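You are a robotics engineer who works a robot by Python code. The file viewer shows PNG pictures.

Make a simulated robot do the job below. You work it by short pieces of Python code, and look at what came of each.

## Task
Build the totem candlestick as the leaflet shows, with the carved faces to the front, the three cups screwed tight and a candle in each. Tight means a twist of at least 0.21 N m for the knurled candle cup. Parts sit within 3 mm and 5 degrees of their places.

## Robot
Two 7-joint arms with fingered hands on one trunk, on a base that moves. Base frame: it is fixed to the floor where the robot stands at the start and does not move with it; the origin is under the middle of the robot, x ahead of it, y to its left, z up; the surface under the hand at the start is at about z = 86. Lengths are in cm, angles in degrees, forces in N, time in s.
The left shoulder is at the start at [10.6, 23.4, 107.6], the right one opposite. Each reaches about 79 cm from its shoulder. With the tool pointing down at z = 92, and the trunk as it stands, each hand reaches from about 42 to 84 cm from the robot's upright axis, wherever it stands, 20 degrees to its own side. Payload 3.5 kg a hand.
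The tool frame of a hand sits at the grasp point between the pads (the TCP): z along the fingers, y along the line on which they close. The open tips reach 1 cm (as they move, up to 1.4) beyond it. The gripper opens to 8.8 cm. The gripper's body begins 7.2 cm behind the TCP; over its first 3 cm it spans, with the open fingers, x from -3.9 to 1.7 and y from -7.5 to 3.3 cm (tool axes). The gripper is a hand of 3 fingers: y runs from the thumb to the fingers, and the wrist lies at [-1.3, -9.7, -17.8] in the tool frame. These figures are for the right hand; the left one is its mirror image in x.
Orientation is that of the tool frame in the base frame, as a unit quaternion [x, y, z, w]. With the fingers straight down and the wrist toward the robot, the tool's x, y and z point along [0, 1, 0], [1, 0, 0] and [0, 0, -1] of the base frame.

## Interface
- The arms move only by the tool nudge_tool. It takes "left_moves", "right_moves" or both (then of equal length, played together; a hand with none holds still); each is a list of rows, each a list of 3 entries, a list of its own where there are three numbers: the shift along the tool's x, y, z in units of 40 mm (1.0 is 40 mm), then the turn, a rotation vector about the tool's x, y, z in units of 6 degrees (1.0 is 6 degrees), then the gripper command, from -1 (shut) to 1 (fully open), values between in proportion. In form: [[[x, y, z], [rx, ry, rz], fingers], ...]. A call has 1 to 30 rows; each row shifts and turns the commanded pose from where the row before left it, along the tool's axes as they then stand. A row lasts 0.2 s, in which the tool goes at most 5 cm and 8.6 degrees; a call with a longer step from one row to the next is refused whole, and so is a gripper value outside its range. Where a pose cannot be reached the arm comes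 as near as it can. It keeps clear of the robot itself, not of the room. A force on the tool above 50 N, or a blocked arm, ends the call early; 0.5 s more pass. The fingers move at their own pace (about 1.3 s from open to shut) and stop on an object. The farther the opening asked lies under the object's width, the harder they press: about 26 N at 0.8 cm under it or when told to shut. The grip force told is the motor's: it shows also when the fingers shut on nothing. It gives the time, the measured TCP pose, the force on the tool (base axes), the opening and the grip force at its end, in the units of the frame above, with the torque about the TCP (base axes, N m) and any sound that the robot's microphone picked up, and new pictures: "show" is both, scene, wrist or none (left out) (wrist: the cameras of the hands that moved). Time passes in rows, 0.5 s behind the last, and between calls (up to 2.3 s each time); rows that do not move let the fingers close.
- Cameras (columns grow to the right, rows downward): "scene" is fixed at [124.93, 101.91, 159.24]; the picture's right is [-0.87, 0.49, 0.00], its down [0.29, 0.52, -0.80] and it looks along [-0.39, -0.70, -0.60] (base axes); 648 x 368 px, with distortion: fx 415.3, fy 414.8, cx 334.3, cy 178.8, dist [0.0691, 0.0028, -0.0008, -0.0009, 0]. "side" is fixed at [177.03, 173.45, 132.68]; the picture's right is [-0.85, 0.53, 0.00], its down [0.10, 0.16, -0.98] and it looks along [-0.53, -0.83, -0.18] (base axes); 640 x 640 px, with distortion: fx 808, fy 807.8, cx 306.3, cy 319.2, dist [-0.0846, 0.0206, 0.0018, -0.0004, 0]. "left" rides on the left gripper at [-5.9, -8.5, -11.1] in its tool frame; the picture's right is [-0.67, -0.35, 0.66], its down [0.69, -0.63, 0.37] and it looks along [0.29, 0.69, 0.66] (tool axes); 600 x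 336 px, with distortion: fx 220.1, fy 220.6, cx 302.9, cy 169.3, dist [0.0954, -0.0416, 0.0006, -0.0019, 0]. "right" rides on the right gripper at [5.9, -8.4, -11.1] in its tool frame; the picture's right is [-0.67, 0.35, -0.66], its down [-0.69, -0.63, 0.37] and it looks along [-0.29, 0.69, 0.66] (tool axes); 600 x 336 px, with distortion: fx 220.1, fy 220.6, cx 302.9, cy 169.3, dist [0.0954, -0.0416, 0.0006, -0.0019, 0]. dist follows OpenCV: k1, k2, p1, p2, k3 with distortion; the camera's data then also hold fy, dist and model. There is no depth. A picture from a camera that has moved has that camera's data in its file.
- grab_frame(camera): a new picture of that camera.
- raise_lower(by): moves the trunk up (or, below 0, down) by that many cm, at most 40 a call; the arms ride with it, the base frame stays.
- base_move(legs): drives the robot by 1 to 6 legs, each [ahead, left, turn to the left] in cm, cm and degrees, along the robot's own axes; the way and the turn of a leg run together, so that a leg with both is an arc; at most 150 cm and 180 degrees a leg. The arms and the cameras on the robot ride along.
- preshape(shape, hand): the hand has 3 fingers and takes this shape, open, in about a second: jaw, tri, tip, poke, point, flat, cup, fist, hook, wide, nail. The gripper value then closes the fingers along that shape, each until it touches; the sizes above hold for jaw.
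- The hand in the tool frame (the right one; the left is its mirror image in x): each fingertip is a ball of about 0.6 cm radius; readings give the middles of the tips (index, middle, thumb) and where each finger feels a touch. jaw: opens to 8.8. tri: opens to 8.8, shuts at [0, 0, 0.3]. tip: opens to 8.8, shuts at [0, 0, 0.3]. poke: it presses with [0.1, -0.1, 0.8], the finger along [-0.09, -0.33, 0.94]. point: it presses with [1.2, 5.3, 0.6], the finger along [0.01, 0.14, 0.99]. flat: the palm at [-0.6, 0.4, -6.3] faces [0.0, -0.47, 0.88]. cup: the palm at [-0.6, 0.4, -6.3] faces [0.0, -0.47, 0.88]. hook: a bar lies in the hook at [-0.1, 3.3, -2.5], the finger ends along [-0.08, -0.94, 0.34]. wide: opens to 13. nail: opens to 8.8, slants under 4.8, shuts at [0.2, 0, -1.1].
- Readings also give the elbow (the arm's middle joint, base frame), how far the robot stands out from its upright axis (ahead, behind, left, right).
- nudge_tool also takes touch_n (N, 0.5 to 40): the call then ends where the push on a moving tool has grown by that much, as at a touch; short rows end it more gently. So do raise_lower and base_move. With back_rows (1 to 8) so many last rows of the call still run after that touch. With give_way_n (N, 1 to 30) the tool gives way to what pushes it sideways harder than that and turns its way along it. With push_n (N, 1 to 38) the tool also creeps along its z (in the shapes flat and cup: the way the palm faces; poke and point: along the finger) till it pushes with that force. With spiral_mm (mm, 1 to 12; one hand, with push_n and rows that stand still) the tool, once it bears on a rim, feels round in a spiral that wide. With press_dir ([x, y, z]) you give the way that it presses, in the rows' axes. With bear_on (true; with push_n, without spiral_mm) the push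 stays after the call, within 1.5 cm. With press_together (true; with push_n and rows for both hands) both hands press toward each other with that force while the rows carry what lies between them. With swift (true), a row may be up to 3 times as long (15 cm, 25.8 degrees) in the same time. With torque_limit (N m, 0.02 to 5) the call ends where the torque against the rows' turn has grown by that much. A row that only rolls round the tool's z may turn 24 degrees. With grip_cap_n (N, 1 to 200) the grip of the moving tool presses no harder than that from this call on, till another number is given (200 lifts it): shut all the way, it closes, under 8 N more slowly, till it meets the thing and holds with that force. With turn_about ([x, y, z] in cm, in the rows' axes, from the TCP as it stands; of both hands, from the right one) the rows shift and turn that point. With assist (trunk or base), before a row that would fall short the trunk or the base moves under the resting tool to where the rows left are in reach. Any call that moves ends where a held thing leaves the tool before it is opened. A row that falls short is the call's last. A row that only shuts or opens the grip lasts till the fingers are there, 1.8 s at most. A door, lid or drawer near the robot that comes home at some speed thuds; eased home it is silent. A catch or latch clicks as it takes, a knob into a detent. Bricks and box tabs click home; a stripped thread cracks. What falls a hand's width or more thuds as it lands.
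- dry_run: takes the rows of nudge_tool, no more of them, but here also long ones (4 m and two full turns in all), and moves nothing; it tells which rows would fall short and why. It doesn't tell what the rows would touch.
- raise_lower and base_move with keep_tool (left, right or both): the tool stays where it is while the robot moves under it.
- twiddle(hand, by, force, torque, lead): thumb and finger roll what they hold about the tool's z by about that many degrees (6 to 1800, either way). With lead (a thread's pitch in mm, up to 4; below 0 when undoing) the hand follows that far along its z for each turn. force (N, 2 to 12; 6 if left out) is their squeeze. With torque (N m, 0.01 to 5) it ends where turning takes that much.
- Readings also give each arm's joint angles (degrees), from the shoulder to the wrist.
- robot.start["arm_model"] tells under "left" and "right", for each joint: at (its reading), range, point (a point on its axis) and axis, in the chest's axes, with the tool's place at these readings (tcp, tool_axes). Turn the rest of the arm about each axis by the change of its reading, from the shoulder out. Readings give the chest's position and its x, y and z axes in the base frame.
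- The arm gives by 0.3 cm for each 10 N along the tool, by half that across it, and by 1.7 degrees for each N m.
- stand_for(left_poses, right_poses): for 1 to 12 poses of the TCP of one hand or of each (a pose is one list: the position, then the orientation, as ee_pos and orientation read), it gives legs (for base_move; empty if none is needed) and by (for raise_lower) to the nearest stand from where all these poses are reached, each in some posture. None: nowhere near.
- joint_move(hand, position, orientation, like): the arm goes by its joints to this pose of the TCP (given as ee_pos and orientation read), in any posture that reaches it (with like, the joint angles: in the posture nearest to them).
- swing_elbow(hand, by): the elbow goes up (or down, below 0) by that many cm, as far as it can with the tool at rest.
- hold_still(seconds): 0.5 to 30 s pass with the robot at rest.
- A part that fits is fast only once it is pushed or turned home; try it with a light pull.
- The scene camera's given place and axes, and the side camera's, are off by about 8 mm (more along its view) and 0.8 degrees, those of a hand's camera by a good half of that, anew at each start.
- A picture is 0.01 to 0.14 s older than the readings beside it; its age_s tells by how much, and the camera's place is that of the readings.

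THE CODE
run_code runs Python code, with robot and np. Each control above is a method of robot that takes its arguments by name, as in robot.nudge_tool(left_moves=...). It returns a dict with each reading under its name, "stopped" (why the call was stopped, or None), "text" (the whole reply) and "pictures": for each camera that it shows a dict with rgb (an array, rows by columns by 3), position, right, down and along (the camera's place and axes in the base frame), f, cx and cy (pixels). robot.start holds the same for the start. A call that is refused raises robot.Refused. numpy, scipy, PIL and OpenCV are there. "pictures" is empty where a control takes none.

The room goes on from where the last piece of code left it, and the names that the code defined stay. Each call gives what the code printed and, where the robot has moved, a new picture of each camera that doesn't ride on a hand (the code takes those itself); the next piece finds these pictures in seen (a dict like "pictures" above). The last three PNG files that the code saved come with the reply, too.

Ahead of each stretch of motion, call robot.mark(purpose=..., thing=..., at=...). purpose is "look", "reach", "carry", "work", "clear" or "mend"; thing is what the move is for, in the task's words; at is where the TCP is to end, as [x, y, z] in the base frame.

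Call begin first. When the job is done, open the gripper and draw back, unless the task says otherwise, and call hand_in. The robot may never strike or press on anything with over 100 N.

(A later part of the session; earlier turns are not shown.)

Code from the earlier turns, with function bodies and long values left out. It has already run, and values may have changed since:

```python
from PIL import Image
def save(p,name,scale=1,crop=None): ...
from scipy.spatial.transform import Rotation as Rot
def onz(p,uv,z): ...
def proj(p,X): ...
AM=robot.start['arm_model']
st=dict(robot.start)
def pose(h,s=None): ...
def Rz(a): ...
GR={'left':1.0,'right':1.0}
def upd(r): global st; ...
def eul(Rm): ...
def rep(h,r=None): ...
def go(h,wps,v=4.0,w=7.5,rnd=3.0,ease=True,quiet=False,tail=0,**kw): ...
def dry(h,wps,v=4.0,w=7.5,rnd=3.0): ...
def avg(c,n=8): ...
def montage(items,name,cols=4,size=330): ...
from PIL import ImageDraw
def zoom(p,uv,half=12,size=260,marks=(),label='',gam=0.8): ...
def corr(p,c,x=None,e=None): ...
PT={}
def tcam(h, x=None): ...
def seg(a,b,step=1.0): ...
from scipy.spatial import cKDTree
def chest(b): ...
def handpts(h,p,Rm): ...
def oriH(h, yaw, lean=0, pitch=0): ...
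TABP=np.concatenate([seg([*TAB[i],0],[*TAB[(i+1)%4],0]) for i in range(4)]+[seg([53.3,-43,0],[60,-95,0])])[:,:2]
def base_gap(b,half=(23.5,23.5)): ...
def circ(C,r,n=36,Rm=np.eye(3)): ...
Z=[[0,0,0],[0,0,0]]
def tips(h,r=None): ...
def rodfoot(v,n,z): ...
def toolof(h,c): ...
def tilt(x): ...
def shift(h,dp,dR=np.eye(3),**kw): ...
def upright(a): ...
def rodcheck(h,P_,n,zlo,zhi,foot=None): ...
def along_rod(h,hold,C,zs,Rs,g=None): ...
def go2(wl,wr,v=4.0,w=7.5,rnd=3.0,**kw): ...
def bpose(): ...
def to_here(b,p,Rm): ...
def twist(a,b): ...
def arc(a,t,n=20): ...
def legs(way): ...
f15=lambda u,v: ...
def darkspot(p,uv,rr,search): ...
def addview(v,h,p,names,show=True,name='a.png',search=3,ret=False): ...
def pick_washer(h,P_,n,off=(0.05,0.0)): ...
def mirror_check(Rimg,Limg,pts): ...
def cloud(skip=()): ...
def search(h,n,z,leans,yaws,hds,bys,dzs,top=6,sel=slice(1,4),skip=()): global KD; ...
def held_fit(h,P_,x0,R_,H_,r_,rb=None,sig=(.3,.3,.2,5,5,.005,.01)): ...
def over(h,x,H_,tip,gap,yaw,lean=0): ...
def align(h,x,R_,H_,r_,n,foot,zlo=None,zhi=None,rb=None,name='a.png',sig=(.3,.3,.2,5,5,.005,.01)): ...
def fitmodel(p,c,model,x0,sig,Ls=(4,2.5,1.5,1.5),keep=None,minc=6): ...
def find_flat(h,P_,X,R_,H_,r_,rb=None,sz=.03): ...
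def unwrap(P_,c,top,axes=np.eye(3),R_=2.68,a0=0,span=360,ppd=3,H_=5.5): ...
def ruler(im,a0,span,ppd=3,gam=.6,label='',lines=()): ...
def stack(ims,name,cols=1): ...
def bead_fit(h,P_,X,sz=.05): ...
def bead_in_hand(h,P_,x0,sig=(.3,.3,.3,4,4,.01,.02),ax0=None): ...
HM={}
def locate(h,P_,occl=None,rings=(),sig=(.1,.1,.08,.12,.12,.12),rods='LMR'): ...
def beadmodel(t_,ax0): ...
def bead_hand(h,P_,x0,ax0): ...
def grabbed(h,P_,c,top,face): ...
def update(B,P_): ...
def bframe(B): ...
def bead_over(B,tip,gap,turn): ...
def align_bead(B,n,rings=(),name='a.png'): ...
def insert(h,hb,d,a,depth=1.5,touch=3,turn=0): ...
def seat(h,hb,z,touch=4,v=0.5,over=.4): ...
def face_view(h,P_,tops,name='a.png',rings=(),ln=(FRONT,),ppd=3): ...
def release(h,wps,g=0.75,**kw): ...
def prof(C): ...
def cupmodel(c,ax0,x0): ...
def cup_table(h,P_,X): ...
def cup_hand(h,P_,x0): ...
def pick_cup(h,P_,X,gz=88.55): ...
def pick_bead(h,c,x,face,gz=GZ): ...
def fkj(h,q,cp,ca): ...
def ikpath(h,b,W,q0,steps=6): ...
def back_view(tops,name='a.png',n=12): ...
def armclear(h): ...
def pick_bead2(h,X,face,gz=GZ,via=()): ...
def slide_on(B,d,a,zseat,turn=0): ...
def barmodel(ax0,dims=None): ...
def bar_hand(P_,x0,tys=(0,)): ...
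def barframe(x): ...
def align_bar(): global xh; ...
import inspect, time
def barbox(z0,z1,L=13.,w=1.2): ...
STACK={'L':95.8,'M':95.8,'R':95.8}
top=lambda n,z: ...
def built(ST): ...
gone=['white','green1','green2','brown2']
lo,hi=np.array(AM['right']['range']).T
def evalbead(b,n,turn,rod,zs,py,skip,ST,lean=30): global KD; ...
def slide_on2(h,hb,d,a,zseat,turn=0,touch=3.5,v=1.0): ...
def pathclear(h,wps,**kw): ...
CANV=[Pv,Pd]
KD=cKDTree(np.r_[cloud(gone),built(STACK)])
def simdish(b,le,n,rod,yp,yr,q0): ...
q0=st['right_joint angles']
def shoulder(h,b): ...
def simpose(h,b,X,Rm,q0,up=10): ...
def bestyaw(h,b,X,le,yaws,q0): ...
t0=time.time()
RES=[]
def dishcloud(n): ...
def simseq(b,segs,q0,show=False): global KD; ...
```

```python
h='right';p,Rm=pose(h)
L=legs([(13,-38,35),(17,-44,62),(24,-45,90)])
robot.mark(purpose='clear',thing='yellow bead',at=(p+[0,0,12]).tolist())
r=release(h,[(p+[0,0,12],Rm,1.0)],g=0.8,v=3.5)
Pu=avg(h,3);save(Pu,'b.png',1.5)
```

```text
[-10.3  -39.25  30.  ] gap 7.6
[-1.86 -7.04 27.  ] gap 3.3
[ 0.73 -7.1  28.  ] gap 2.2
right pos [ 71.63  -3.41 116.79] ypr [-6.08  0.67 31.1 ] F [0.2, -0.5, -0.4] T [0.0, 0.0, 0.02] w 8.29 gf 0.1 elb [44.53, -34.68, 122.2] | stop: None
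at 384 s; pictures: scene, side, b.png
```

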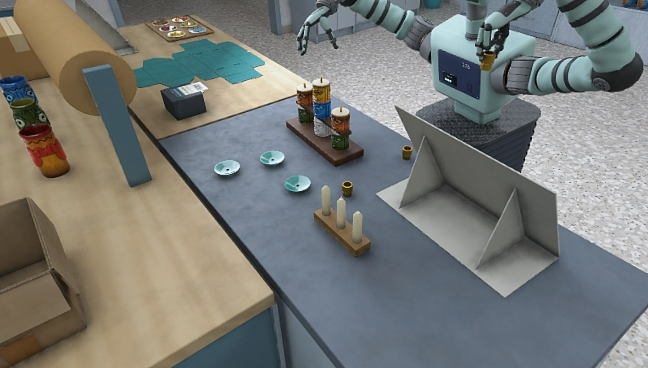

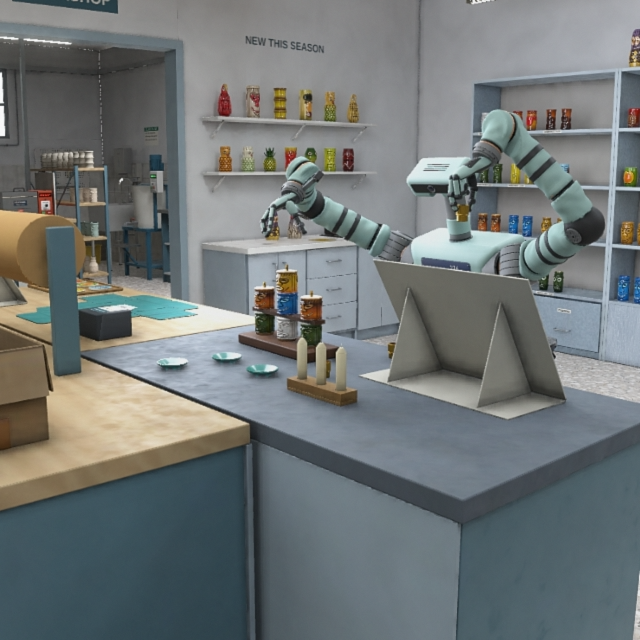

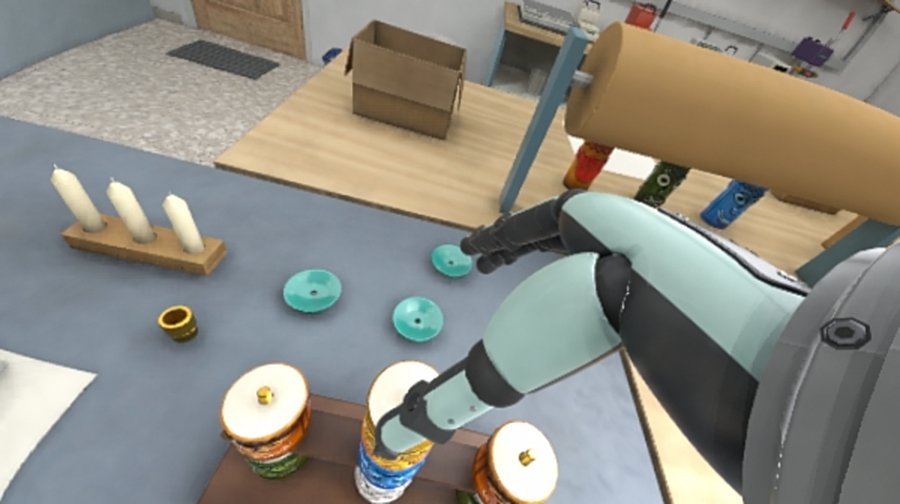

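```python
robot.mark(purpose='reach',thing='dish',at=[90.3,-0.6,87.2])
r=upd(robot.base_move(legs=legs([(12.5,-38,35),(16,-45,66)])));print(bpose(),r['stopped'])
if not r['stopped']:
    r=upd(robot.base_move(legs=legs([(23.8,-45,90)])));print(bpose(),r['stopped'],base_gap(bpose()))
rep('right');rep('left');print(st['right_joint angles'])
Pv=avg(h,3);save(Pv,'b.png',1.5)
```

```text
[-10.78 -39.08  30.  ] gap 8.1
[-3.21 -7.24 31.  ] gap 4.9
[ 15.82 -45.28  65.1 ] None
[ 2.01 -7.79 24.9 ] gap 2.9
[ 23.53 -44.89  90.1 ] None 3.2933717347589813
right pos [ 34.79  16.84 116.71] ypr [78.95  0.73 31.19] F [0.3, -0.1, -0.4] T [0.02, 0.0, 0.0] w 8.29 gf 0.1 elb [63.48, -13.24, 122.19] | stop: None
left pos [ -8.14  -1.13 124.05] ypr [80.02  0.12 -0.1 ] F [0.7, 0.5, -0.7] T [0.01, 0.02, -0.01] w 2.31 gf 11.6 elb [-24.58, -24.04, 120.35] | stop: None
[125.4, 67.3, -76.5, 90.0, -109.7, 77.3, -124.0]
at 389 s; pictures: scene, side, b.png
```

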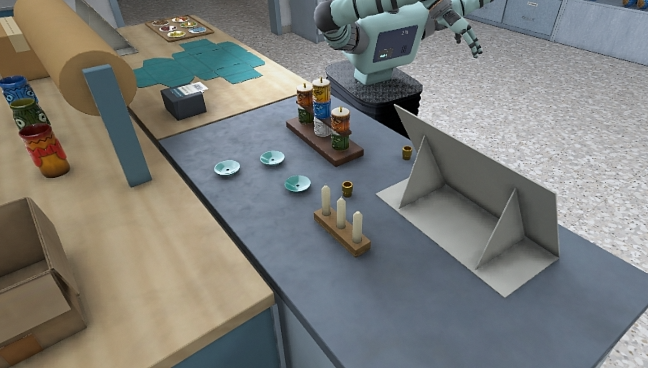

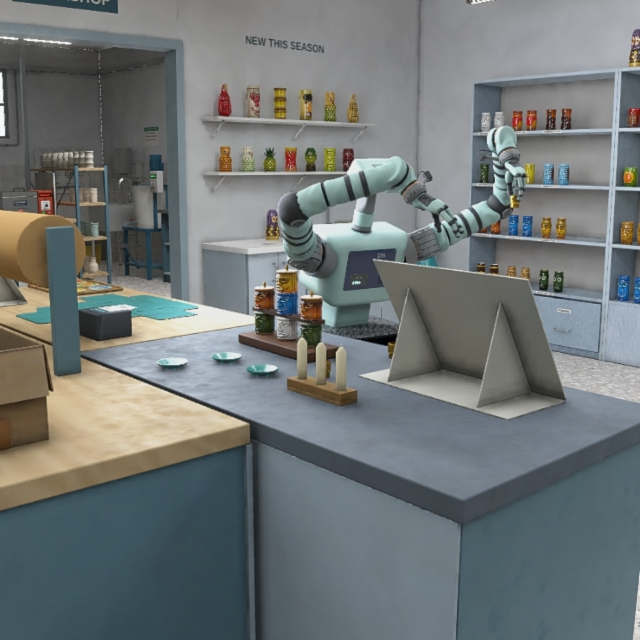

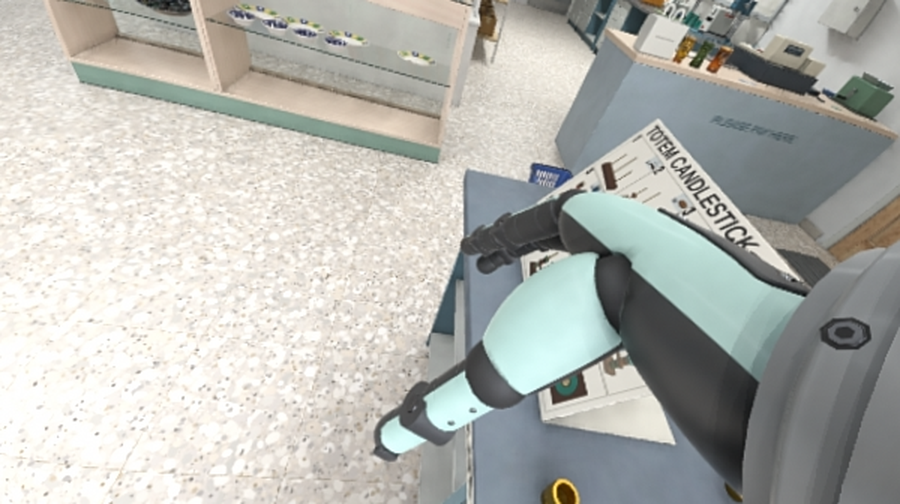

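```python
q0=st['right_joint angles'];b=(*bpose(),0)
print(simseq(b,[('d2','L',8,30,15,''),('d3','M',25,37,25,'L'),('d1',None,20,5,0,'LM')],q0))
KD=cKDTree(np.r_[cloud(gone),built(STACK)])
Rw=oriH(h,30,8);X=np.array([*PT['d2'][:2],87.2])
W=[(np.array([68,9,117.]),oriH(h,48,17),1),(X+[-1,0,26],Rw,1),(X+[0,0,5],Rw,1)]
pathclear(h,W+[(X,Rw,1)],rnd=8);dry(h,W+[(X,Rw,1)],rnd=8)
for x in ikpath(h,b,[w[:2] for w in W]+[(X,Rw)],q0): print(*x)
print(st['right_fingertips'])
```

```text
[(0.0, 4.1, 3.4, 12.0), (0.0, 3.4, 4.3, 16.0), (0.0, 9.5, 14.8, 23.0)]
hand clearance [(27.0, 3), (24.4, 6), (21.7, 6), (19.2, 6), (17.1, 6), (15.6, 6), (14.9, 6), (15.3, 6), (15.7, 2), (14.2, 5), (13.1, 5), (12.6, 5), (13.0, 5), (13.5, 5), (13.3, 5), (12.4, 4), (9.2, 4), (6.4, 4), (4.6, 4), (4.5, 4), (4.6, 4), (4.6, 4)]
22 every row is in reach
right fingertips at the last pose, as now bent (base frame): [[94.1, 2.4, 87.1], [95.0, 1.1, 86.7], [85.8, -3.1, 87.1]]
0.0 16.1 [ 74. -27. 120.] [ 134.  101.  -89.   92. -126.  103. -147.]
0.0 17.3 [ 76. -33. 116.] [ 132.  115.  -92.   78. -139.  107. -166.]
0.0 6.4 [ 77. -36. 114.] [ 125.  122. -122.   93. -126.   64. -132.]
0.0 4.1 [ 77. -35. 114.] [ 119.  119. -128.   93. -124.   52. -121.]
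[[0.55, 4.92, 0.21], [-1.1, 5.01, 0.44], [-0.04, -4.98, 0.07]]
at 389 s; pictures: scene, side
```

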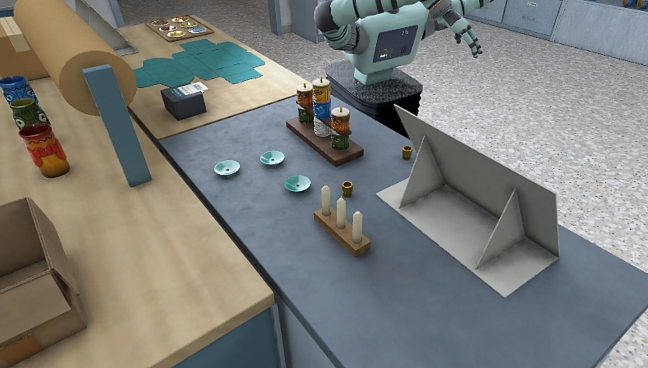

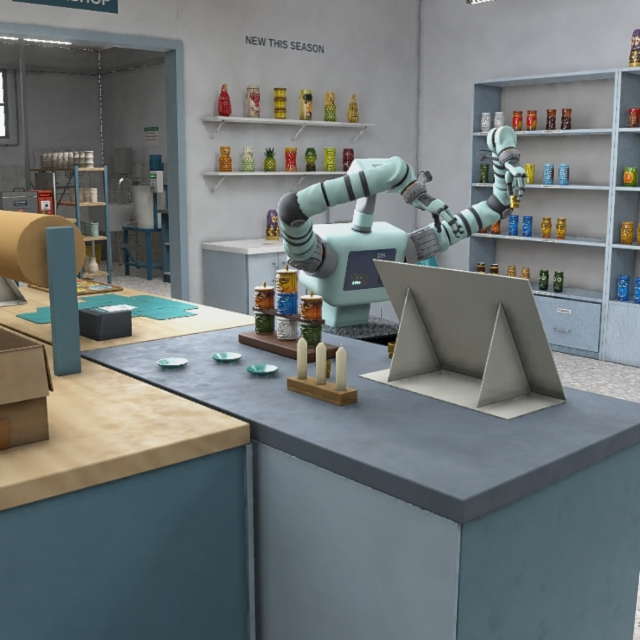

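```python
Rw=oriH(h,33,8)
W=[(np.array([68,9,116.]),oriH(h,50,17),1),(X+[-1,0,24],Rw,1),(X+[0,0,4],Rw,1)]
r=go(h,W,rnd=8);armclear(h);print(st['right_joint angles'])
DR,DH=3.7,0.87   # rim radius, rim height over the hole's top
def dishmodel(ax0):
    th=np.linspace(0,2*np.pi,60,endpoint=False);U=np.stack([np.cos(th),np.sin(th),0*th],1);V=np.stack([-np.sin(th),np.cos(th),0*th],1)
    def m(x):
        A=ax0@Rot.from_rotvec(np.radians([x[3],x[4],0])).as_matrix()
        P=np.r_[U*(DR+x[5])+[0,0,DH+x[6]],U[::2]*(.45+x[7])];return P@A.T+x[:3],np.r_[V,V[::2]]@A.T
    return m
def handmask(h,P_):
    a=np.asarray(P_['rgb'],np.float32);return HM[h]
def dish_table(h,P_,X):
    c=corr(P_,h);uv=proj(c,X)[0];rr=np.linalg.norm(proj(c,circ(X,.45,12))-uv,axis=1).max()
    X=onz(c,darkspot(P_,uv,rr,6),X[2])
    x,e,q=fitmodel(P_,c,dishmodel(np.eye(3)),[*X,0,0,0,0,0],[.3,.3,.1,.01,.01,.01,.03,.02],Ls=(3,2,1.5),minc=8);return c,x,e,q
Pv=avg(h,3);c,x,e,q=dish_table(h,Pv,PT['d2']);print(x,q,len(e))
montage([zoom(Pv,proj(c,x[:3])[0],90,640,[e],gam=.9)],'a.png',1,640);save(Pv,'b.png',1.5)
```

```text
right pos [90.24 -0.84 91.15] ypr [32.76  0.07  8.01] F [0.2, 1.0, -0.2] T [0.0, 0.03, -0.01] w 8.29 gf 0.0 elb [76.43, -36.81, 114.12] | stop: None
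arm clearance 6.5 at [ 83.22 -12.79 109.1 ] to [ 75.35 -13.14 101.2 ]
[121.2, 121.9, -121.4, 93.0, -122.8, 58.8, -132.3]
[90.35 -0.72 86.47 -0.    0.   -0.    0.01  0.  ] 0.08832100894157593 76
at 394 s; pictures: scene, side, a.png, b.png
```

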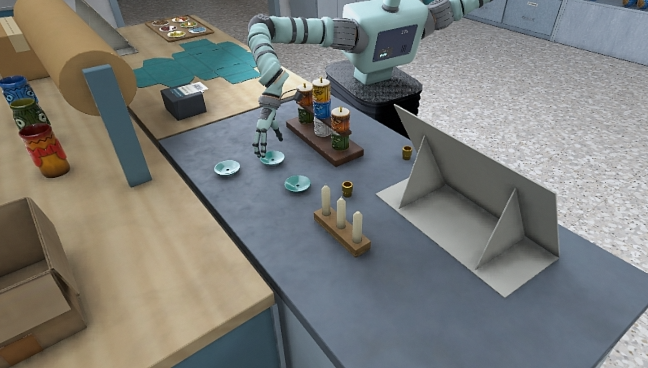

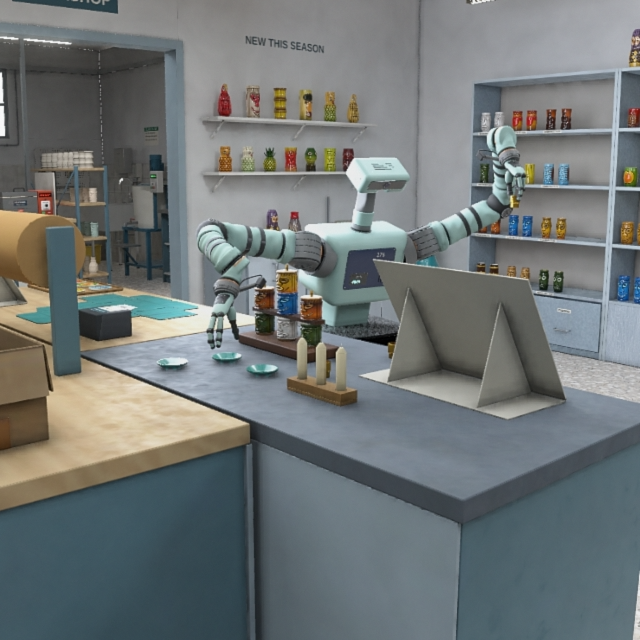

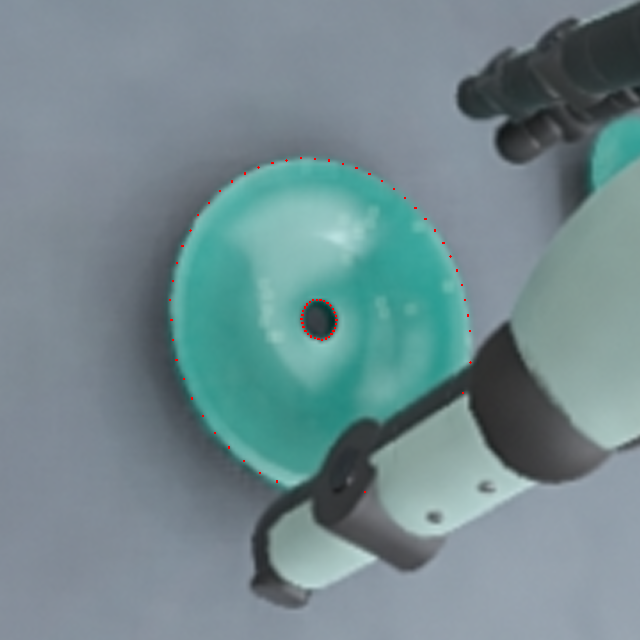

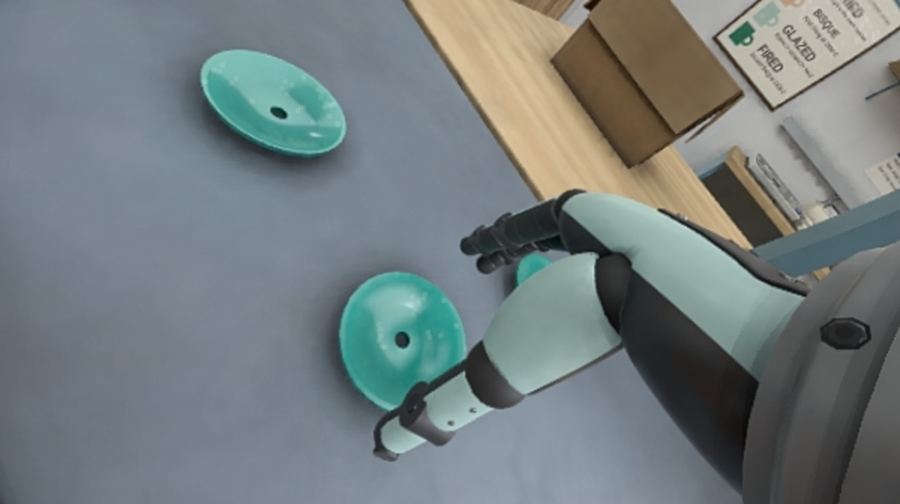

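```python
def dish_hand(h,P_,x0,ax0,sig=(.25,.25,.2,4,4,.005,.01,.01)):
    return fitmodel(P_,tcam(h),dishmodel(ax0),x0,sig,Ls=(3,2,1.5),minc=8)
def pick_dish(h,c,x,zc=87.2):
    pt,Rt=toolof(h,c);p,Rm=pose(h);gp=np.array([-.12,0,.1])
    dp=np.array([x[0],x[1],zc])-(pt+Rt@gp)
    r=go(h,[(p+dp+[0,0,2],Rm,1),(p+dp,Rm,1)],v=1.0,rnd=1,touch_n=3);armclear(h);tips(h,r)
    if r['stopped']: return None
    r=upd(robot.nudge_tool(**{h+'_moves':[Z+[-1]]},grip_cap_n=10));GR[h]=-1;rep(h,r);tips(h,r)
    Pb=avg(h,3);cb,xb,e,q=dish_table(h,Pb,x[:3]);pt,Rt=toolof(h,cb);print('on table',xb,q,len(e))
    x0=np.r_[Rt.T@(xb[:3]-pt),0,0,xb[5:]];xh,e,q=dish_hand(h,Pb,x0,Rt.T);print('in hand',xh,q,len(e))
    montage([zoom(Pb,proj(cb,xb[:3])[0],90,640,[e],gam=.9)],'a.png',1,640)
    return dict(h=h,x=xh,ax0=Rt.T)
D=pick_dish(h,c,x)
D3=corr(avg('side',10),'side');montage([zoom(D3,proj(D3,PT['d2']+[0,0,2])[0],26,600,gam=.8)],'b.png',1,600)
```

```text
right pos [90.29 -0.43 87.47] ypr [32.76  0.03  7.85] F [0.3, -0.3, -0.2] T [-0.01, -0.01, -0.01] w 8.29 gf 0.0 elb [76.76, -35.44, 113.98] | stop: None
arm clearance 4.5 at [ 82.73 -14.07 106.67] to [ 75.35 -13.14 101.2 ]
tips tool [[0.5, 4.86, 0.26], [-1.1, 5.01, 0.44], [-0.04, -4.98, 0.07]] base [[94.09, 2.65, 87.28], [95.06, 1.42, 86.89], [86.12, -3.15, 87.39]]
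right pos [90.27 -0.43 87.47] ypr [32.76  0.07  8.01] F [-0.2, -0.8, -1.3] T [0.0, 0.0, -0.03] w 6.73 gf 10.3 elb [76.76, -35.44, 113.98] | stop: None
tips tool [[0.47, 4.02, 0.28], [-0.96, 4.19, 0.34], [0.02, -3.74, 0.35]] base [[93.38, 2.17, 87.26], [94.28, 1.08, 87.0], [87.09, -2.4, 87.12]]
touch tool [[0.48, 3.65, 0.33], [-0.9, 3.75, 0.27], [-0.02, -3.4, 0.27]] base [[93.06, 1.98, 87.21], [93.89, 0.88, 87.08], [87.4, -2.25, 87.2]]
on table [90.34 -0.53 86.46  0.    0.   -0.    0.02  0.  ] 0.1072026958688123 63
in hand [-0.35 -0.03  0.97  0.14  0.46 -0.    0.02  0.  ] 0.08399764601350984 62
at 398 s; pictures: scene, side, a.png, b.png
```

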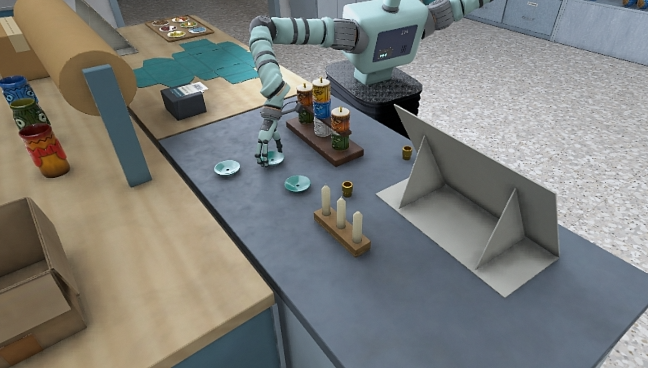

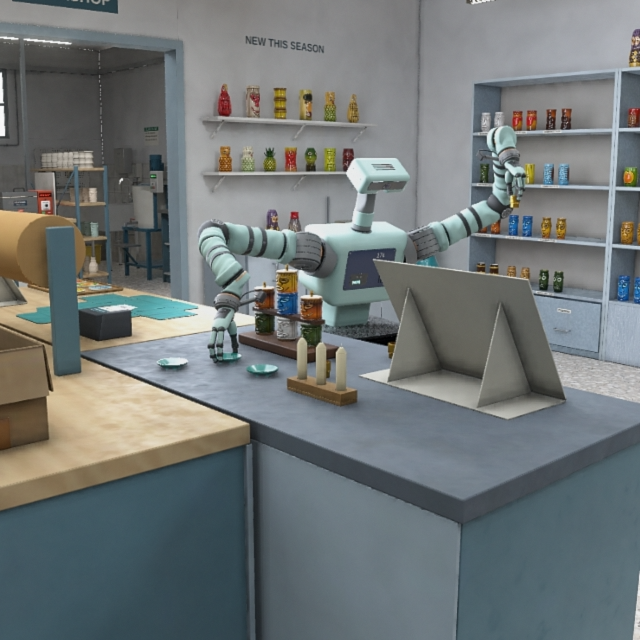

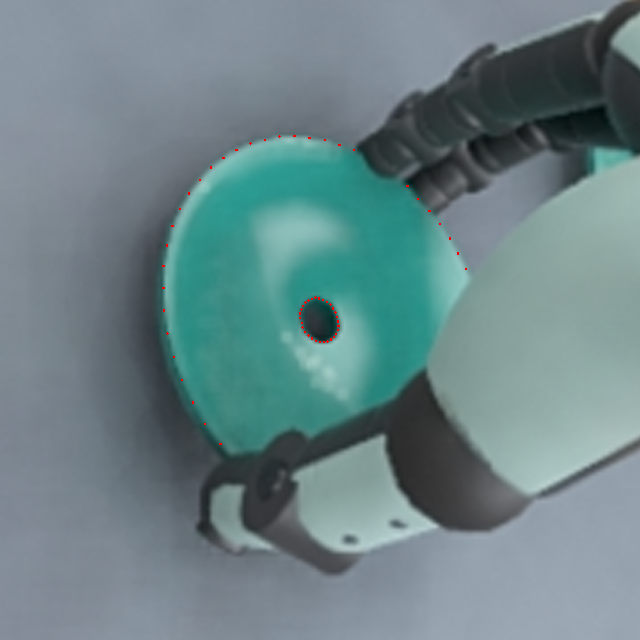

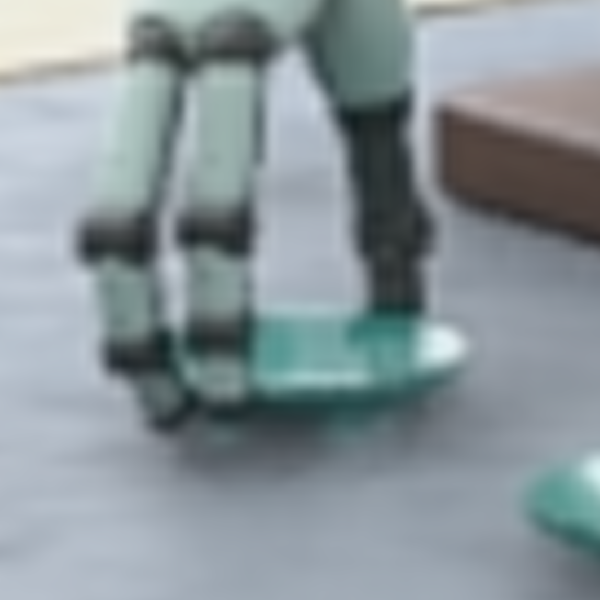

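```python
DT=0.5  # thickness at the hole
def dframe(D):
    A=D['ax0']@Rot.from_rotvec(np.radians([D['x'][3],D['x'][4],0])).as_matrix();return D['x'][:3]-DT*A[:,2],A
def dupdate(D,P_):
    x,e,q=dish_hand(D['h'],P_,D['x'],D['ax0']);print('moved in hand',x[:5]-D['x'][:5],round(q,2),len(e));D['x']=x;return e
def dish_over(D,n,gap,yaw):
    hb,A=dframe(D);R1=A.T;Rn=Rz(yaw-eul(R1)[0])@R1;return PT['t'+n]+[0,0,gap]-Rn@hb,Rn
def align_dish(D,n,rings=(),name='a.png',rods='LMR'):
    h=D['h'];P_=avg(h,3);e2=dupdate(D,P_);hb,A=dframe(D);pt,Rt=toolof(h,corr(P_,h));W=pt+Rt@hb;a=Rt@A[:,2]
    c,tf,e,x=locate(h,P_,np.r_[circ(W,1.8),circ(W+1.4*a,3.75)],rings,rods=rods);tip=PT['t'+n];d=tf(tip)-W
    print('offset',d,'by map',tip-W,'axis',a)
    D3=corr(avg('side',8),'side');S3=corr(avg('scene',8),'scene');Wm=tip-d
    im=Image.fromarray((255*(np.clip(P_['rgb'],0,255)/255)**.8).astype(np.uint8)).resize((900,504),Image.LANCZOS);dr=ImageDraw.Draw(im)
    for u_ in np.r_[e,e2]*1.5+.25: dr.ellipse([u_[0]-.8,u_[1]-.8,u_[0]+.8,u_[1]+.8],fill=(255,0,0))
    im=np.array(im)[:,:630] if h=='right' else np.array(im)[:,270:]
    z1=zoom(D3,proj(D3,Wm)[0],20,380,[proj(D3,circ(Wm+1.37*a,3.7)),proj(D3,seg(tip,tip-[0,0,1.5],.3))]);z2=zoom(S3,proj(S3,Wm)[0],18,380,[proj(S3,circ(Wm+1.37*a,3.7)),proj(S3,Wm+.5*a)])
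    M=np.zeros((504,630+760,3),np.uint8);M[:,:630]=im;M[:380,630:1010]=z1;M[:380,1010:]=z2;Image.fromarray(M).save(name)
    return d,a,P_
robot.mark(purpose='carry',thing='dish',at=[*PT['tL'][:2],102.8])
p,Rm=pose(h);r=go(h,[(p+[0,0,4],Rm)],v=2);x0=D['x'].copy();dupdate(D,avg(h,2))
assert not r['stopped'] and np.abs(D['x'][:3]-x0[:3]).max()<.3 and np.abs(D['x'][3:5]-x0[3:5]).max()<5
tp,Rn=dish_over(D,'L',0.7,15);print(tp,eul(Rn));p,Rm=pose(h)
W=[(np.array([89.5,2,tp[2]+2.5]),Rm),(np.array([80,8.5,tp[2]+2.5]),Rn),(tp+[0,0,1.8],Rn),(tp,Rn)]
pathclear(h,W,v=3,rnd=[6,4,1.5]);rr=dry(h,W,v=3,rnd=[6,4,1.5])
```

```text
right pos [90.33 -0.4  91.44] ypr [32.76  0.07  8.01] F [-0.2, -0.5, 0.0] T [0.0, -0.01, -0.01] w 6.58 gf 10.5 elb [76.76, -36.3, 113.87] | stop: None
moved in hand [-0.01  0.1   0.05 -0.34 -0.04] 0.12 62
[ 70.36   7.03 105.06] [15.    0.53  8.05]
hand clearance [(4.6, 4), (4.6, 4), (5.4, 4), (7.0, 4), (8.9, 4), (10.5, 4), (10.2, 5), (9.2, 5), (8.8, 5), (8.2, 5), (7.6, 5), (7.2, 3), (6.1, 3), (5.1, 3)]
14 every row is in reach
right fingertips at the last pose, as now bent (base frame): [[74.0, 8.5, 105.0], [74.6, 7.2, 104.8], [66.7, 6.0, 104.8]]
at 399 s; pictures: scene, side
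```

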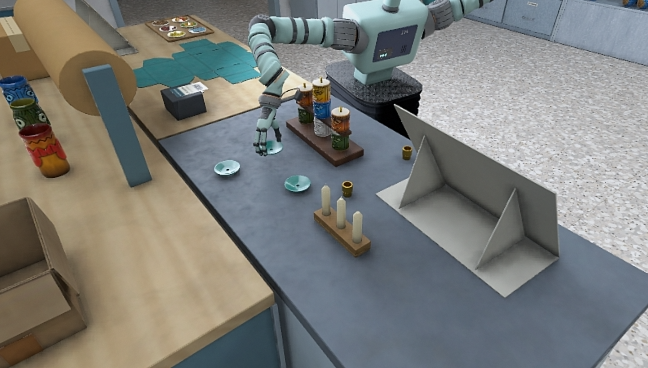

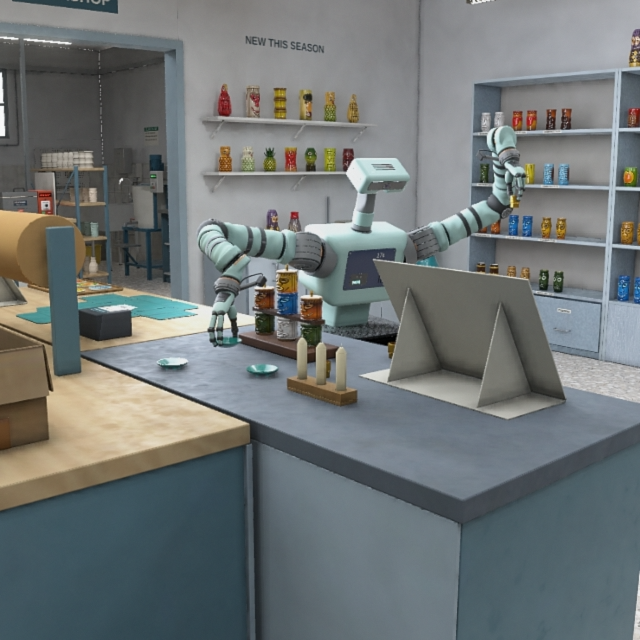

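```python
r=go(h,W,v=3,rnd=[6,4,1.5],tail=1);armclear(h)
d,a,Pa=align_dish(D,'L',rings=[(np.array([*PT['d3'][:2],87.35]),3.7),(np.array([*PT['cup2'][:2],89.66]),1.39)])
```

```text
right pos [ 70.14   6.96 105.13] ypr [15.29  0.35  8.05] F [0.7, -0.5, -0.3] T [-0.03, -0.01, 0.01] w 6.57 gf 9.8 elb [73.95, -25.45, 118.79] | stop: None
arm clearance 10.2 at [ 65.88  -7.93 121.27] to [ 71.52  -3.15 108.29]
moved in hand [-0.02  0.01  0.03  0.05  0.08] 0.15 60
locate [-0.04 -0.05 -0.15  0.05 -0.2   0.04] q 0.35 48 / 69
offset [ 0.04 -0.02 -1.  ] by map [ 0.08  0.03 -0.86] axis [0. 0. 1.]
at 402 s; pictures: scene, side, a.png
```

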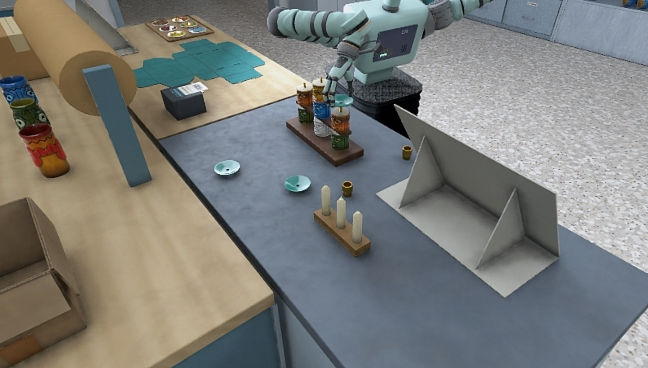

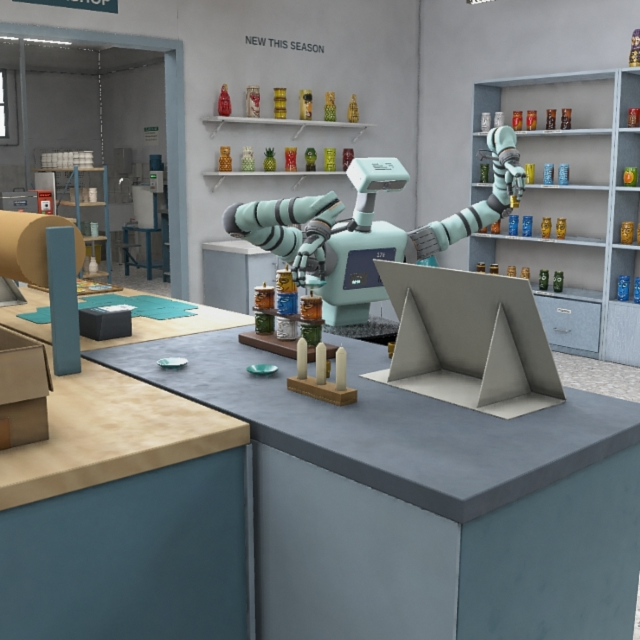

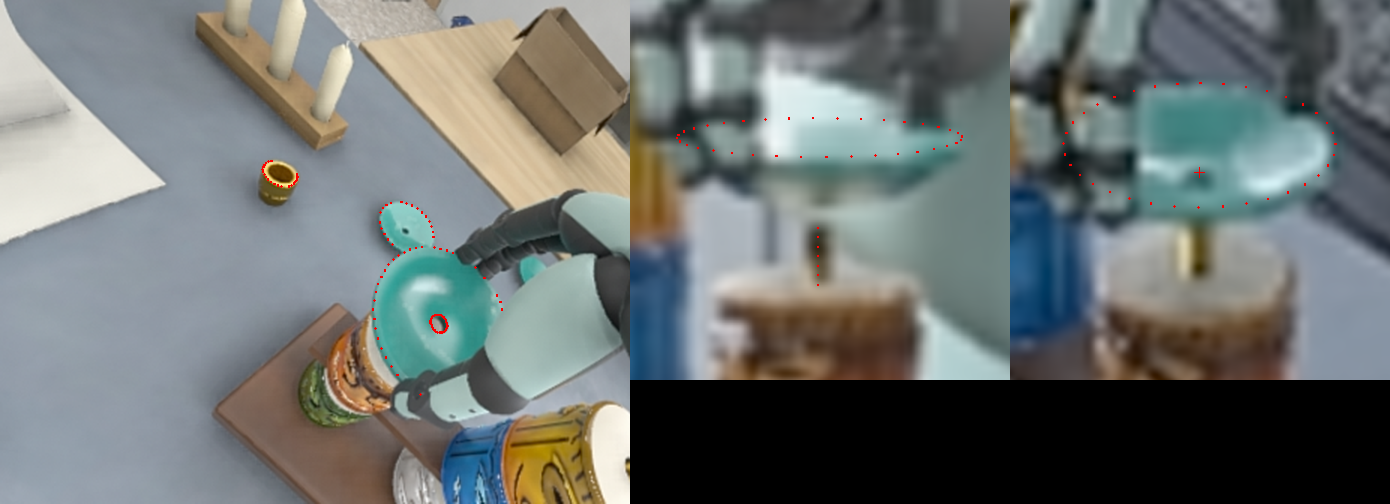

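```python
def dish_on(D,d,a,zseat):
    h=D['h'];hb,A=dframe(D);p,Rm=pose(h);Rn=upright(a)@Rm;tip=p+Rm@hb+d
    r=go(h,[(tip+[0,0,.3]-Rn@hb,Rn)],v=0.5,quiet=True)
    p,Rm=pose(h);e=tip-(p+Rm@hb);print('left over',e)
    dx=np.array([e[0],e[1],0])*(.8 if np.hypot(*e[:2])>.05 else 0);dz=zseat-(p+Rm@hb)[2]
    r=go(h,[(p+dx+[0,0,min(0,e[2]+.2)],Rm),(p+dx+[0,0,dz-.25],Rm)],v=0.3,rnd=0,touch_n=2)
    p,Rm=pose(h);print('bottom',p+Rm@hb);return abs((p+Rm@hb)[2]-zseat)<.35
ok=dish_on(D,np.array([.05,0,-.88]),a,101.3);print(ok)
d,a,Pa=align_dish(D,'L',rings=[(np.array([*PT['d3'][:2],87.35]),3.7),(np.array([*PT['cup2'][:2],89.66]),1.39)])
```

```text
left over [-0.12  0.06 -0.3 ]
right pos [ 70.27   7.02 103.02] ypr [15.29  0.35  8.05] F [-0.6, 0.1, 0.7] T [-0.01, 0.01, 0.0] w 6.58 gf 9.8 elb [73.92, -25.42, 118.38] | stop: stopped in row 8 (right hand): the force on the tool changed by as much as was asked; the commanded pose now lies on the row's line, as far along as the tool got
bottom [ 70.42   6.82 101.42]
True
moved in hand [ 0.   -0.03 -0.04  0.27  0.19] 0.19 52
locate [ 0.06 -0.05 -0.05 -0.06 -0.13  0.13] q 0.27 46 / 60
offset [ 0.16 -0.01  1.3 ] by map [0.1  0.04 1.35] axis [ 0. -0.  1.]
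at 405 s; pictures: scene, side, a.png
```

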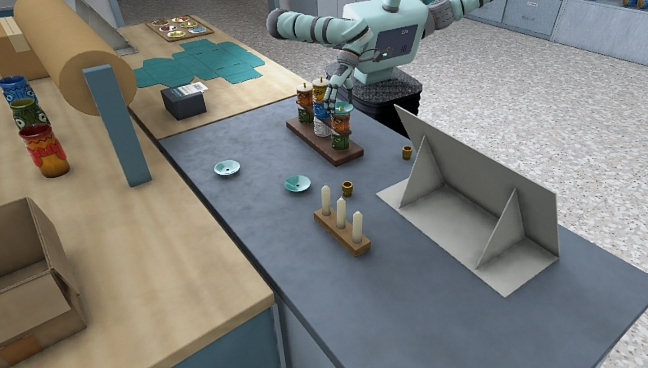

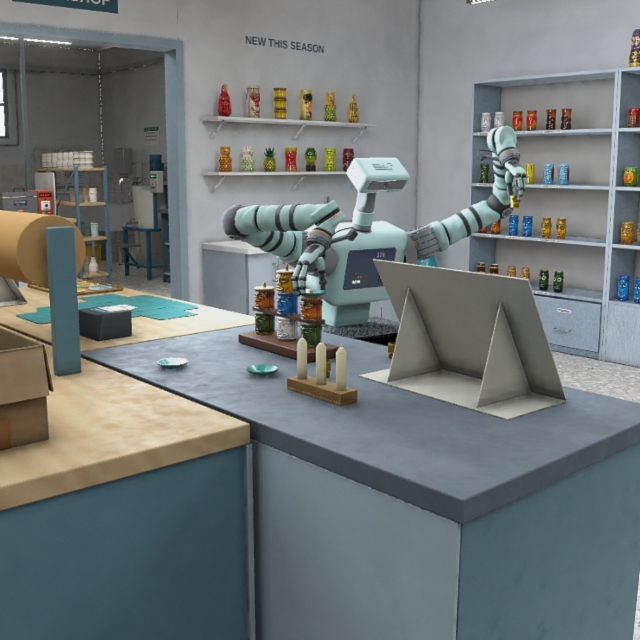

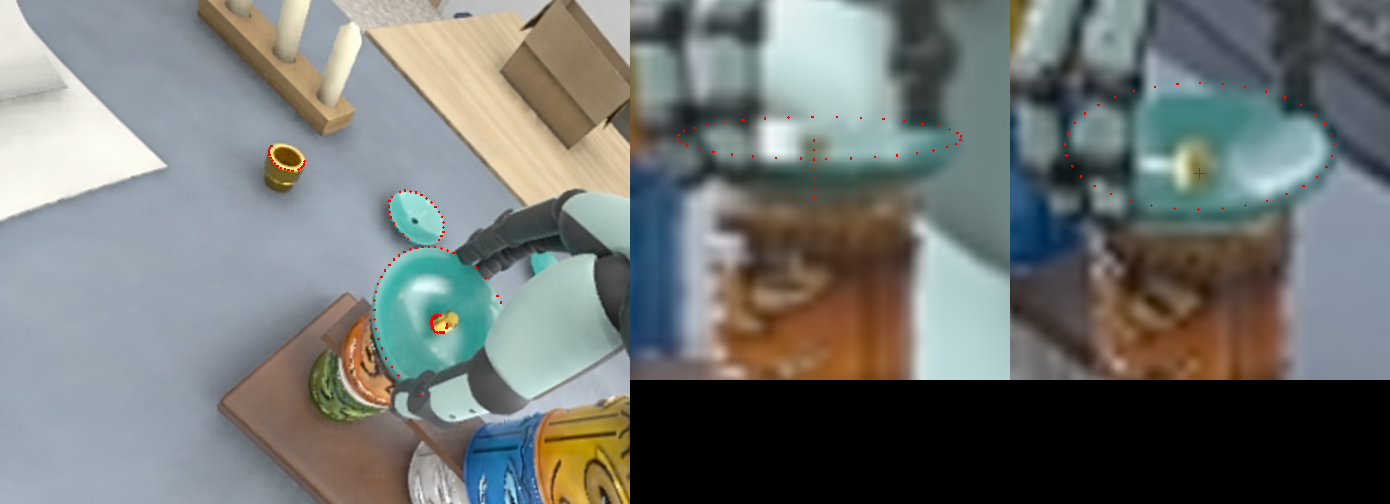

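```python
KD=cKDTree(np.r_[cloud(gone),built(STACK),dishcloud('L')]);STACK_D={'L':101.8}
p,Rm=pose(h);Rw=oriH(h,37,25);X=np.array([*PT['d3'][:2],87.2])
W=[(p+[0,0,6],Rm,1),(X+[-2,-.5,19],Rw,1),(X+[0,0,4],Rw,1)]
pathclear(h,W+[(X,Rw,1)],rnd=[2.5,7,1]);rr=dry(h,W+[(X,Rw,1)],rnd=[2.5,7,1])
o=ikpath(h,b,[w[:2] for w in W]+[(X,Rw)],st['right_joint angles'])
for x in o: print(*x)
assert 'every row is in reach' in rr['text'] and min(x[1] for x in o)>2.5
robot.mark(purpose='clear',thing='dish',at=(p+[0,0,6]).tolist())
r=upd(robot.nudge_tool(right_moves=[Z+[1]]));GR['right']=1
robot.mark(purpose='reach',thing='dish',at=X.tolist())
r=go(h,W,rnd=[2.5,7],v=3.5);armclear(h);print(st['right_joint angles'])
Pv=avg(h,3);c,x,e,q=dish_table(h,Pv,PT['d3']);print(x,q,len(e))
montage([zoom(Pv,proj(c,x[:3])[0],90,640,[e],gam=.9)],'a.png',1,640);save(Pv,'b.png',1.5)
```

```text
hand clearance [(3.9, 6), (7.4, 6), (8.5, 5), (8.7, 2), (9.7, 5), (10.6, 5), (11.3, 5), (10.0, 0), (7.6, 4), (6.3, 4), (6.1, 4), (6.6, 4)]
12 every row is in reach
right fingertips at the last pose, as now bent (base frame): [[92.0, 17.8, 87.0], [92.8, 16.8, 86.5], [86.0, 12.7, 86.9]]
0.0 12.7 [ 73. -25. 120.] [ 131.   97.  -97.  100. -150.  126. -125.]
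0.0 10.5 [ 74. -25. 117.] [ 111.   99.  -94.   61.  -99.   65. -150.]
0.0 4.4 [ 75. -23. 113.] [  91.   96.  -99.   62.  -81.   37. -143.]
0.0 3.4 [ 75. -23. 112.] [  85.   94.  -99.   61.  -77.   30. -142.]
right pos [89.18 14.51 91.09] ypr [36.88  0.21 25.16] F [-0.3, -0.2, -1.2] T [0.01, 0.0, 0.01] w 8.77 gf 0.0 elb [75.16, -24.28, 112.98] | stop: None
arm clearance 4.8 at [ 82.21  -8.55 109.13] to [ 73.79  -4.8  106.8 ]
[90.9, 97.0, -97.9, 63.0, -81.9, 36.8, -142.2]
[89.03 14.84 86.57  0.    0.    0.    0.02 -0.  ] 0.0993158953527388 73
at 410 s; pictures: scene, side, a.png, b.png
```

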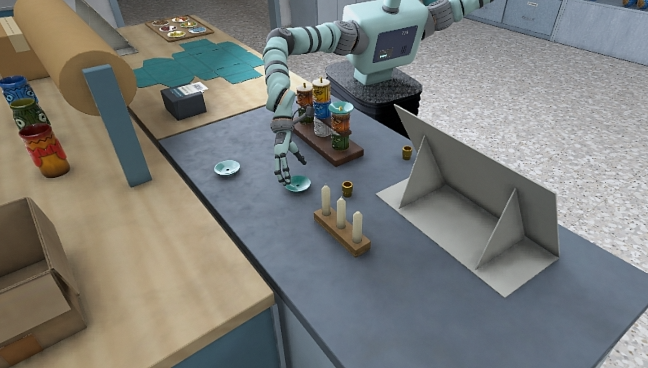

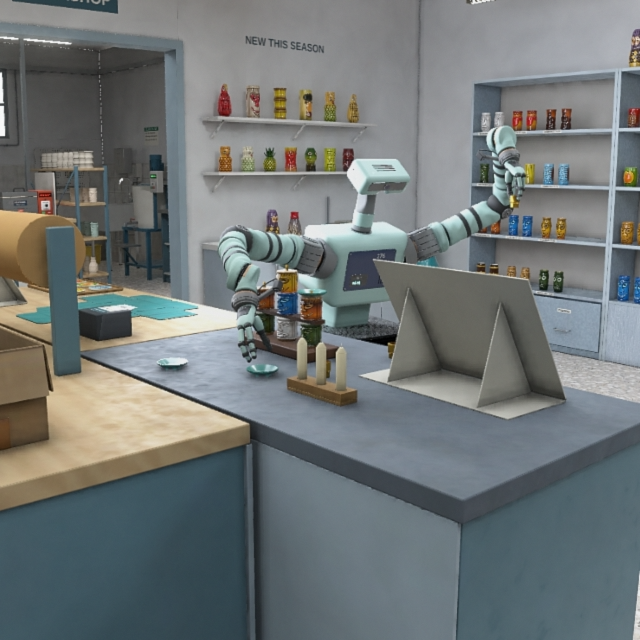

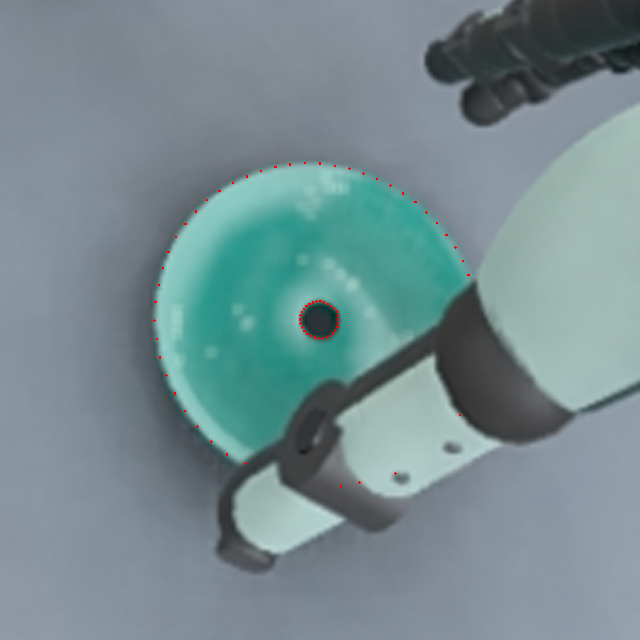

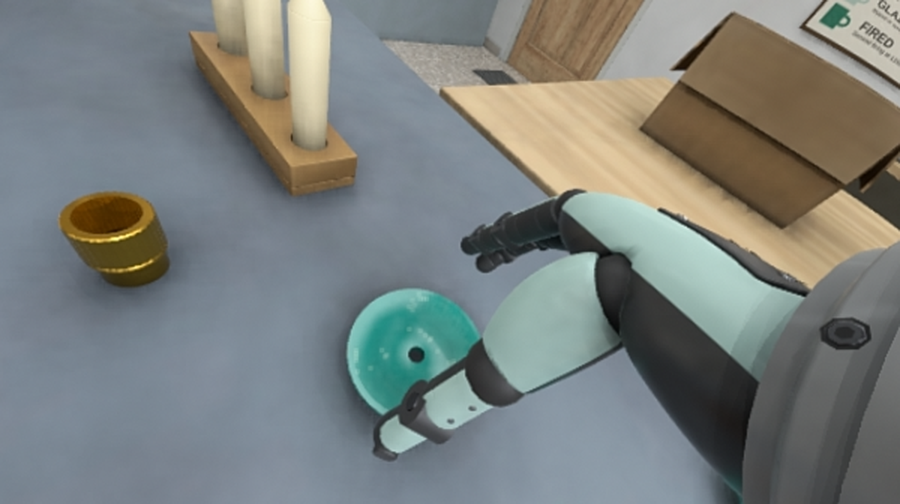

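```python
CANV.append(Pv)
def pick_dish(h,c,x,zc=87.2,Rw=None):
    pt,Rt=toolof(h,c);p,Rm=pose(h);gp=np.array([-.15,0,.1]);Rw=Rm if Rw is None else Rw
    dp=np.array([x[0],x[1],zc])-(pt+Rw@Rm.T@Rt@gp)
    r=go(h,[(p+dp+[0,0,2],Rw,1),(p+dp,Rw,1)],v=1.0,rnd=1,touch_n=3);armclear(h);tips(h,r)
    if r['stopped']: return None
    r=upd(robot.nudge_tool(**{h+'_moves':[Z+[-1]]},grip_cap_n=10));GR[h]=-1;rep(h,r);tips(h,r)
    Pb=avg(h,3);cb,xb,e,q=dish_table(h,Pb,x[:3]);pt,Rt=toolof(h,cb);print('on table',xb,q,len(e))
    x0=np.r_[Rt.T@(xb[:3]-pt),0,0,xb[5:]];xh,e,q=dish_hand(h,Pb,x0,Rt.T);print('in hand',xh,q,len(e))
    montage([zoom(Pb,proj(cb,xb[:3])[0],90,640,[e],gam=.9)],'a.png',1,640)
    return dict(h=h,x=xh,ax0=Rt.T)
D=pick_dish(h,c,x,87.25,oriH(h,39,20))
if D and abs(D['x'][3:5]).max()<3:
    robot.mark(purpose='carry',thing='dish',at=[*PT['tM'][:2],108.3])
    p,Rm=pose(h);r=go(h,[(p+[0,0,4],Rm)],v=2);x0=D['x'].copy();dupdate(D,avg(h,2))
    tp,Rn=dish_over(D,'M',0.7,25);print(tp,eul(Rn));p,Rm=pose(h)
    W=[(np.array([87.5,13,tp[2]+1]),Rm),(np.array([79,3,tp[2]+2.5]),Rn),(tp+[0,0,1.8],Rn),(tp,Rn)]
    pathclear(h,W,v=3,rnd=[8,4,1.5]);rr=dry(h,W,v=3,rnd=[8,4,1.5])
```

```text
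right pos [89.01 15.29 87.49] ypr [39.25  0.05 19.78] F [0.1, -0.3, 0.7] T [-0.03, -0.03, 0.01] w 8.77 gf 0.0 elb [75.03, -22.41, 111.78] | stop: None
arm clearance 3.2 at [ 80.82  -8.42 107.27] to [ 73.79  -4.8  106.8 ]
tips tool [[0.46, 4.92, 0.23], [-0.84, 5.03, 0.27], [0.02, -4.96, 0.15]] base [[92.5, 18.8, 87.43], [93.35, 17.93, 86.96], [85.13, 12.21, 87.35]]
right pos [89.   15.29 87.5 ] ypr [39.25  0.05 19.78] F [0.1, -0.7, -0.5] T [-0.02, -0.04, 0.0] w 6.69 gf 9.6 elb [75.03, -22.41, 111.78] | stop: None
tips tool [[0.5, 3.96, 0.26], [-0.96, 4.03, 0.22], [-0.01, -3.91, 0.25]] base [[91.71, 18.23, 87.43], [92.65, 17.2, 86.97], [85.92, 12.87, 87.26]]
touch tool [[0.4, 3.61, 0.28], [-0.96, 3.81, -0.04], [0.2, -3.51, 0.25]] base [[91.5, 17.94, 87.38], [92.53, 16.99, 87.22], [86.11, 13.28, 87.33]]
on table [89.24 14.98 86.6   0.   -0.    0.    0.02  0.  ] 0.08735161285864196 64
in hand [-0.62  0.02  0.71  0.5  -0.41  0.    0.02  0.  ] 0.06767421602412153 64
right pos [89.09 15.14 91.42] ypr [39.4   0.08 19.77] F [-0.2, -0.2, -0.3] T [-0.02, -0.03, 0.0] w 6.58 gf 9.8 elb [74.7, -23.14, 113.0] | stop: None
moved in hand [-0.09 -0.02 -0.05 -3.49 -4.14] 0.11 62
[ 71.38  -2.81 110.39] [25.   -1.38 24.92]
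hand clearance [(6.1, 4), (7.1, 4), (8.7, 4), (10.8, 4), (12.8, 5), (13.8, 5), (14.8, 5), (14.5, 5), (13.2, 5), (11.7, 5), (10.7, 5), (9.4, 5), (8.5, 5), (8.2, 6), (6.5, 6), (5.2, 6)]
16 every row is in reach
right fingertips at the last pose, as now bent (base frame): [[74.5, -0.6, 110.3], [75.0, -1.7, 109.7], [67.6, -4.3, 110.2]]
at 415 s; pictures: scene, side, a.png
```

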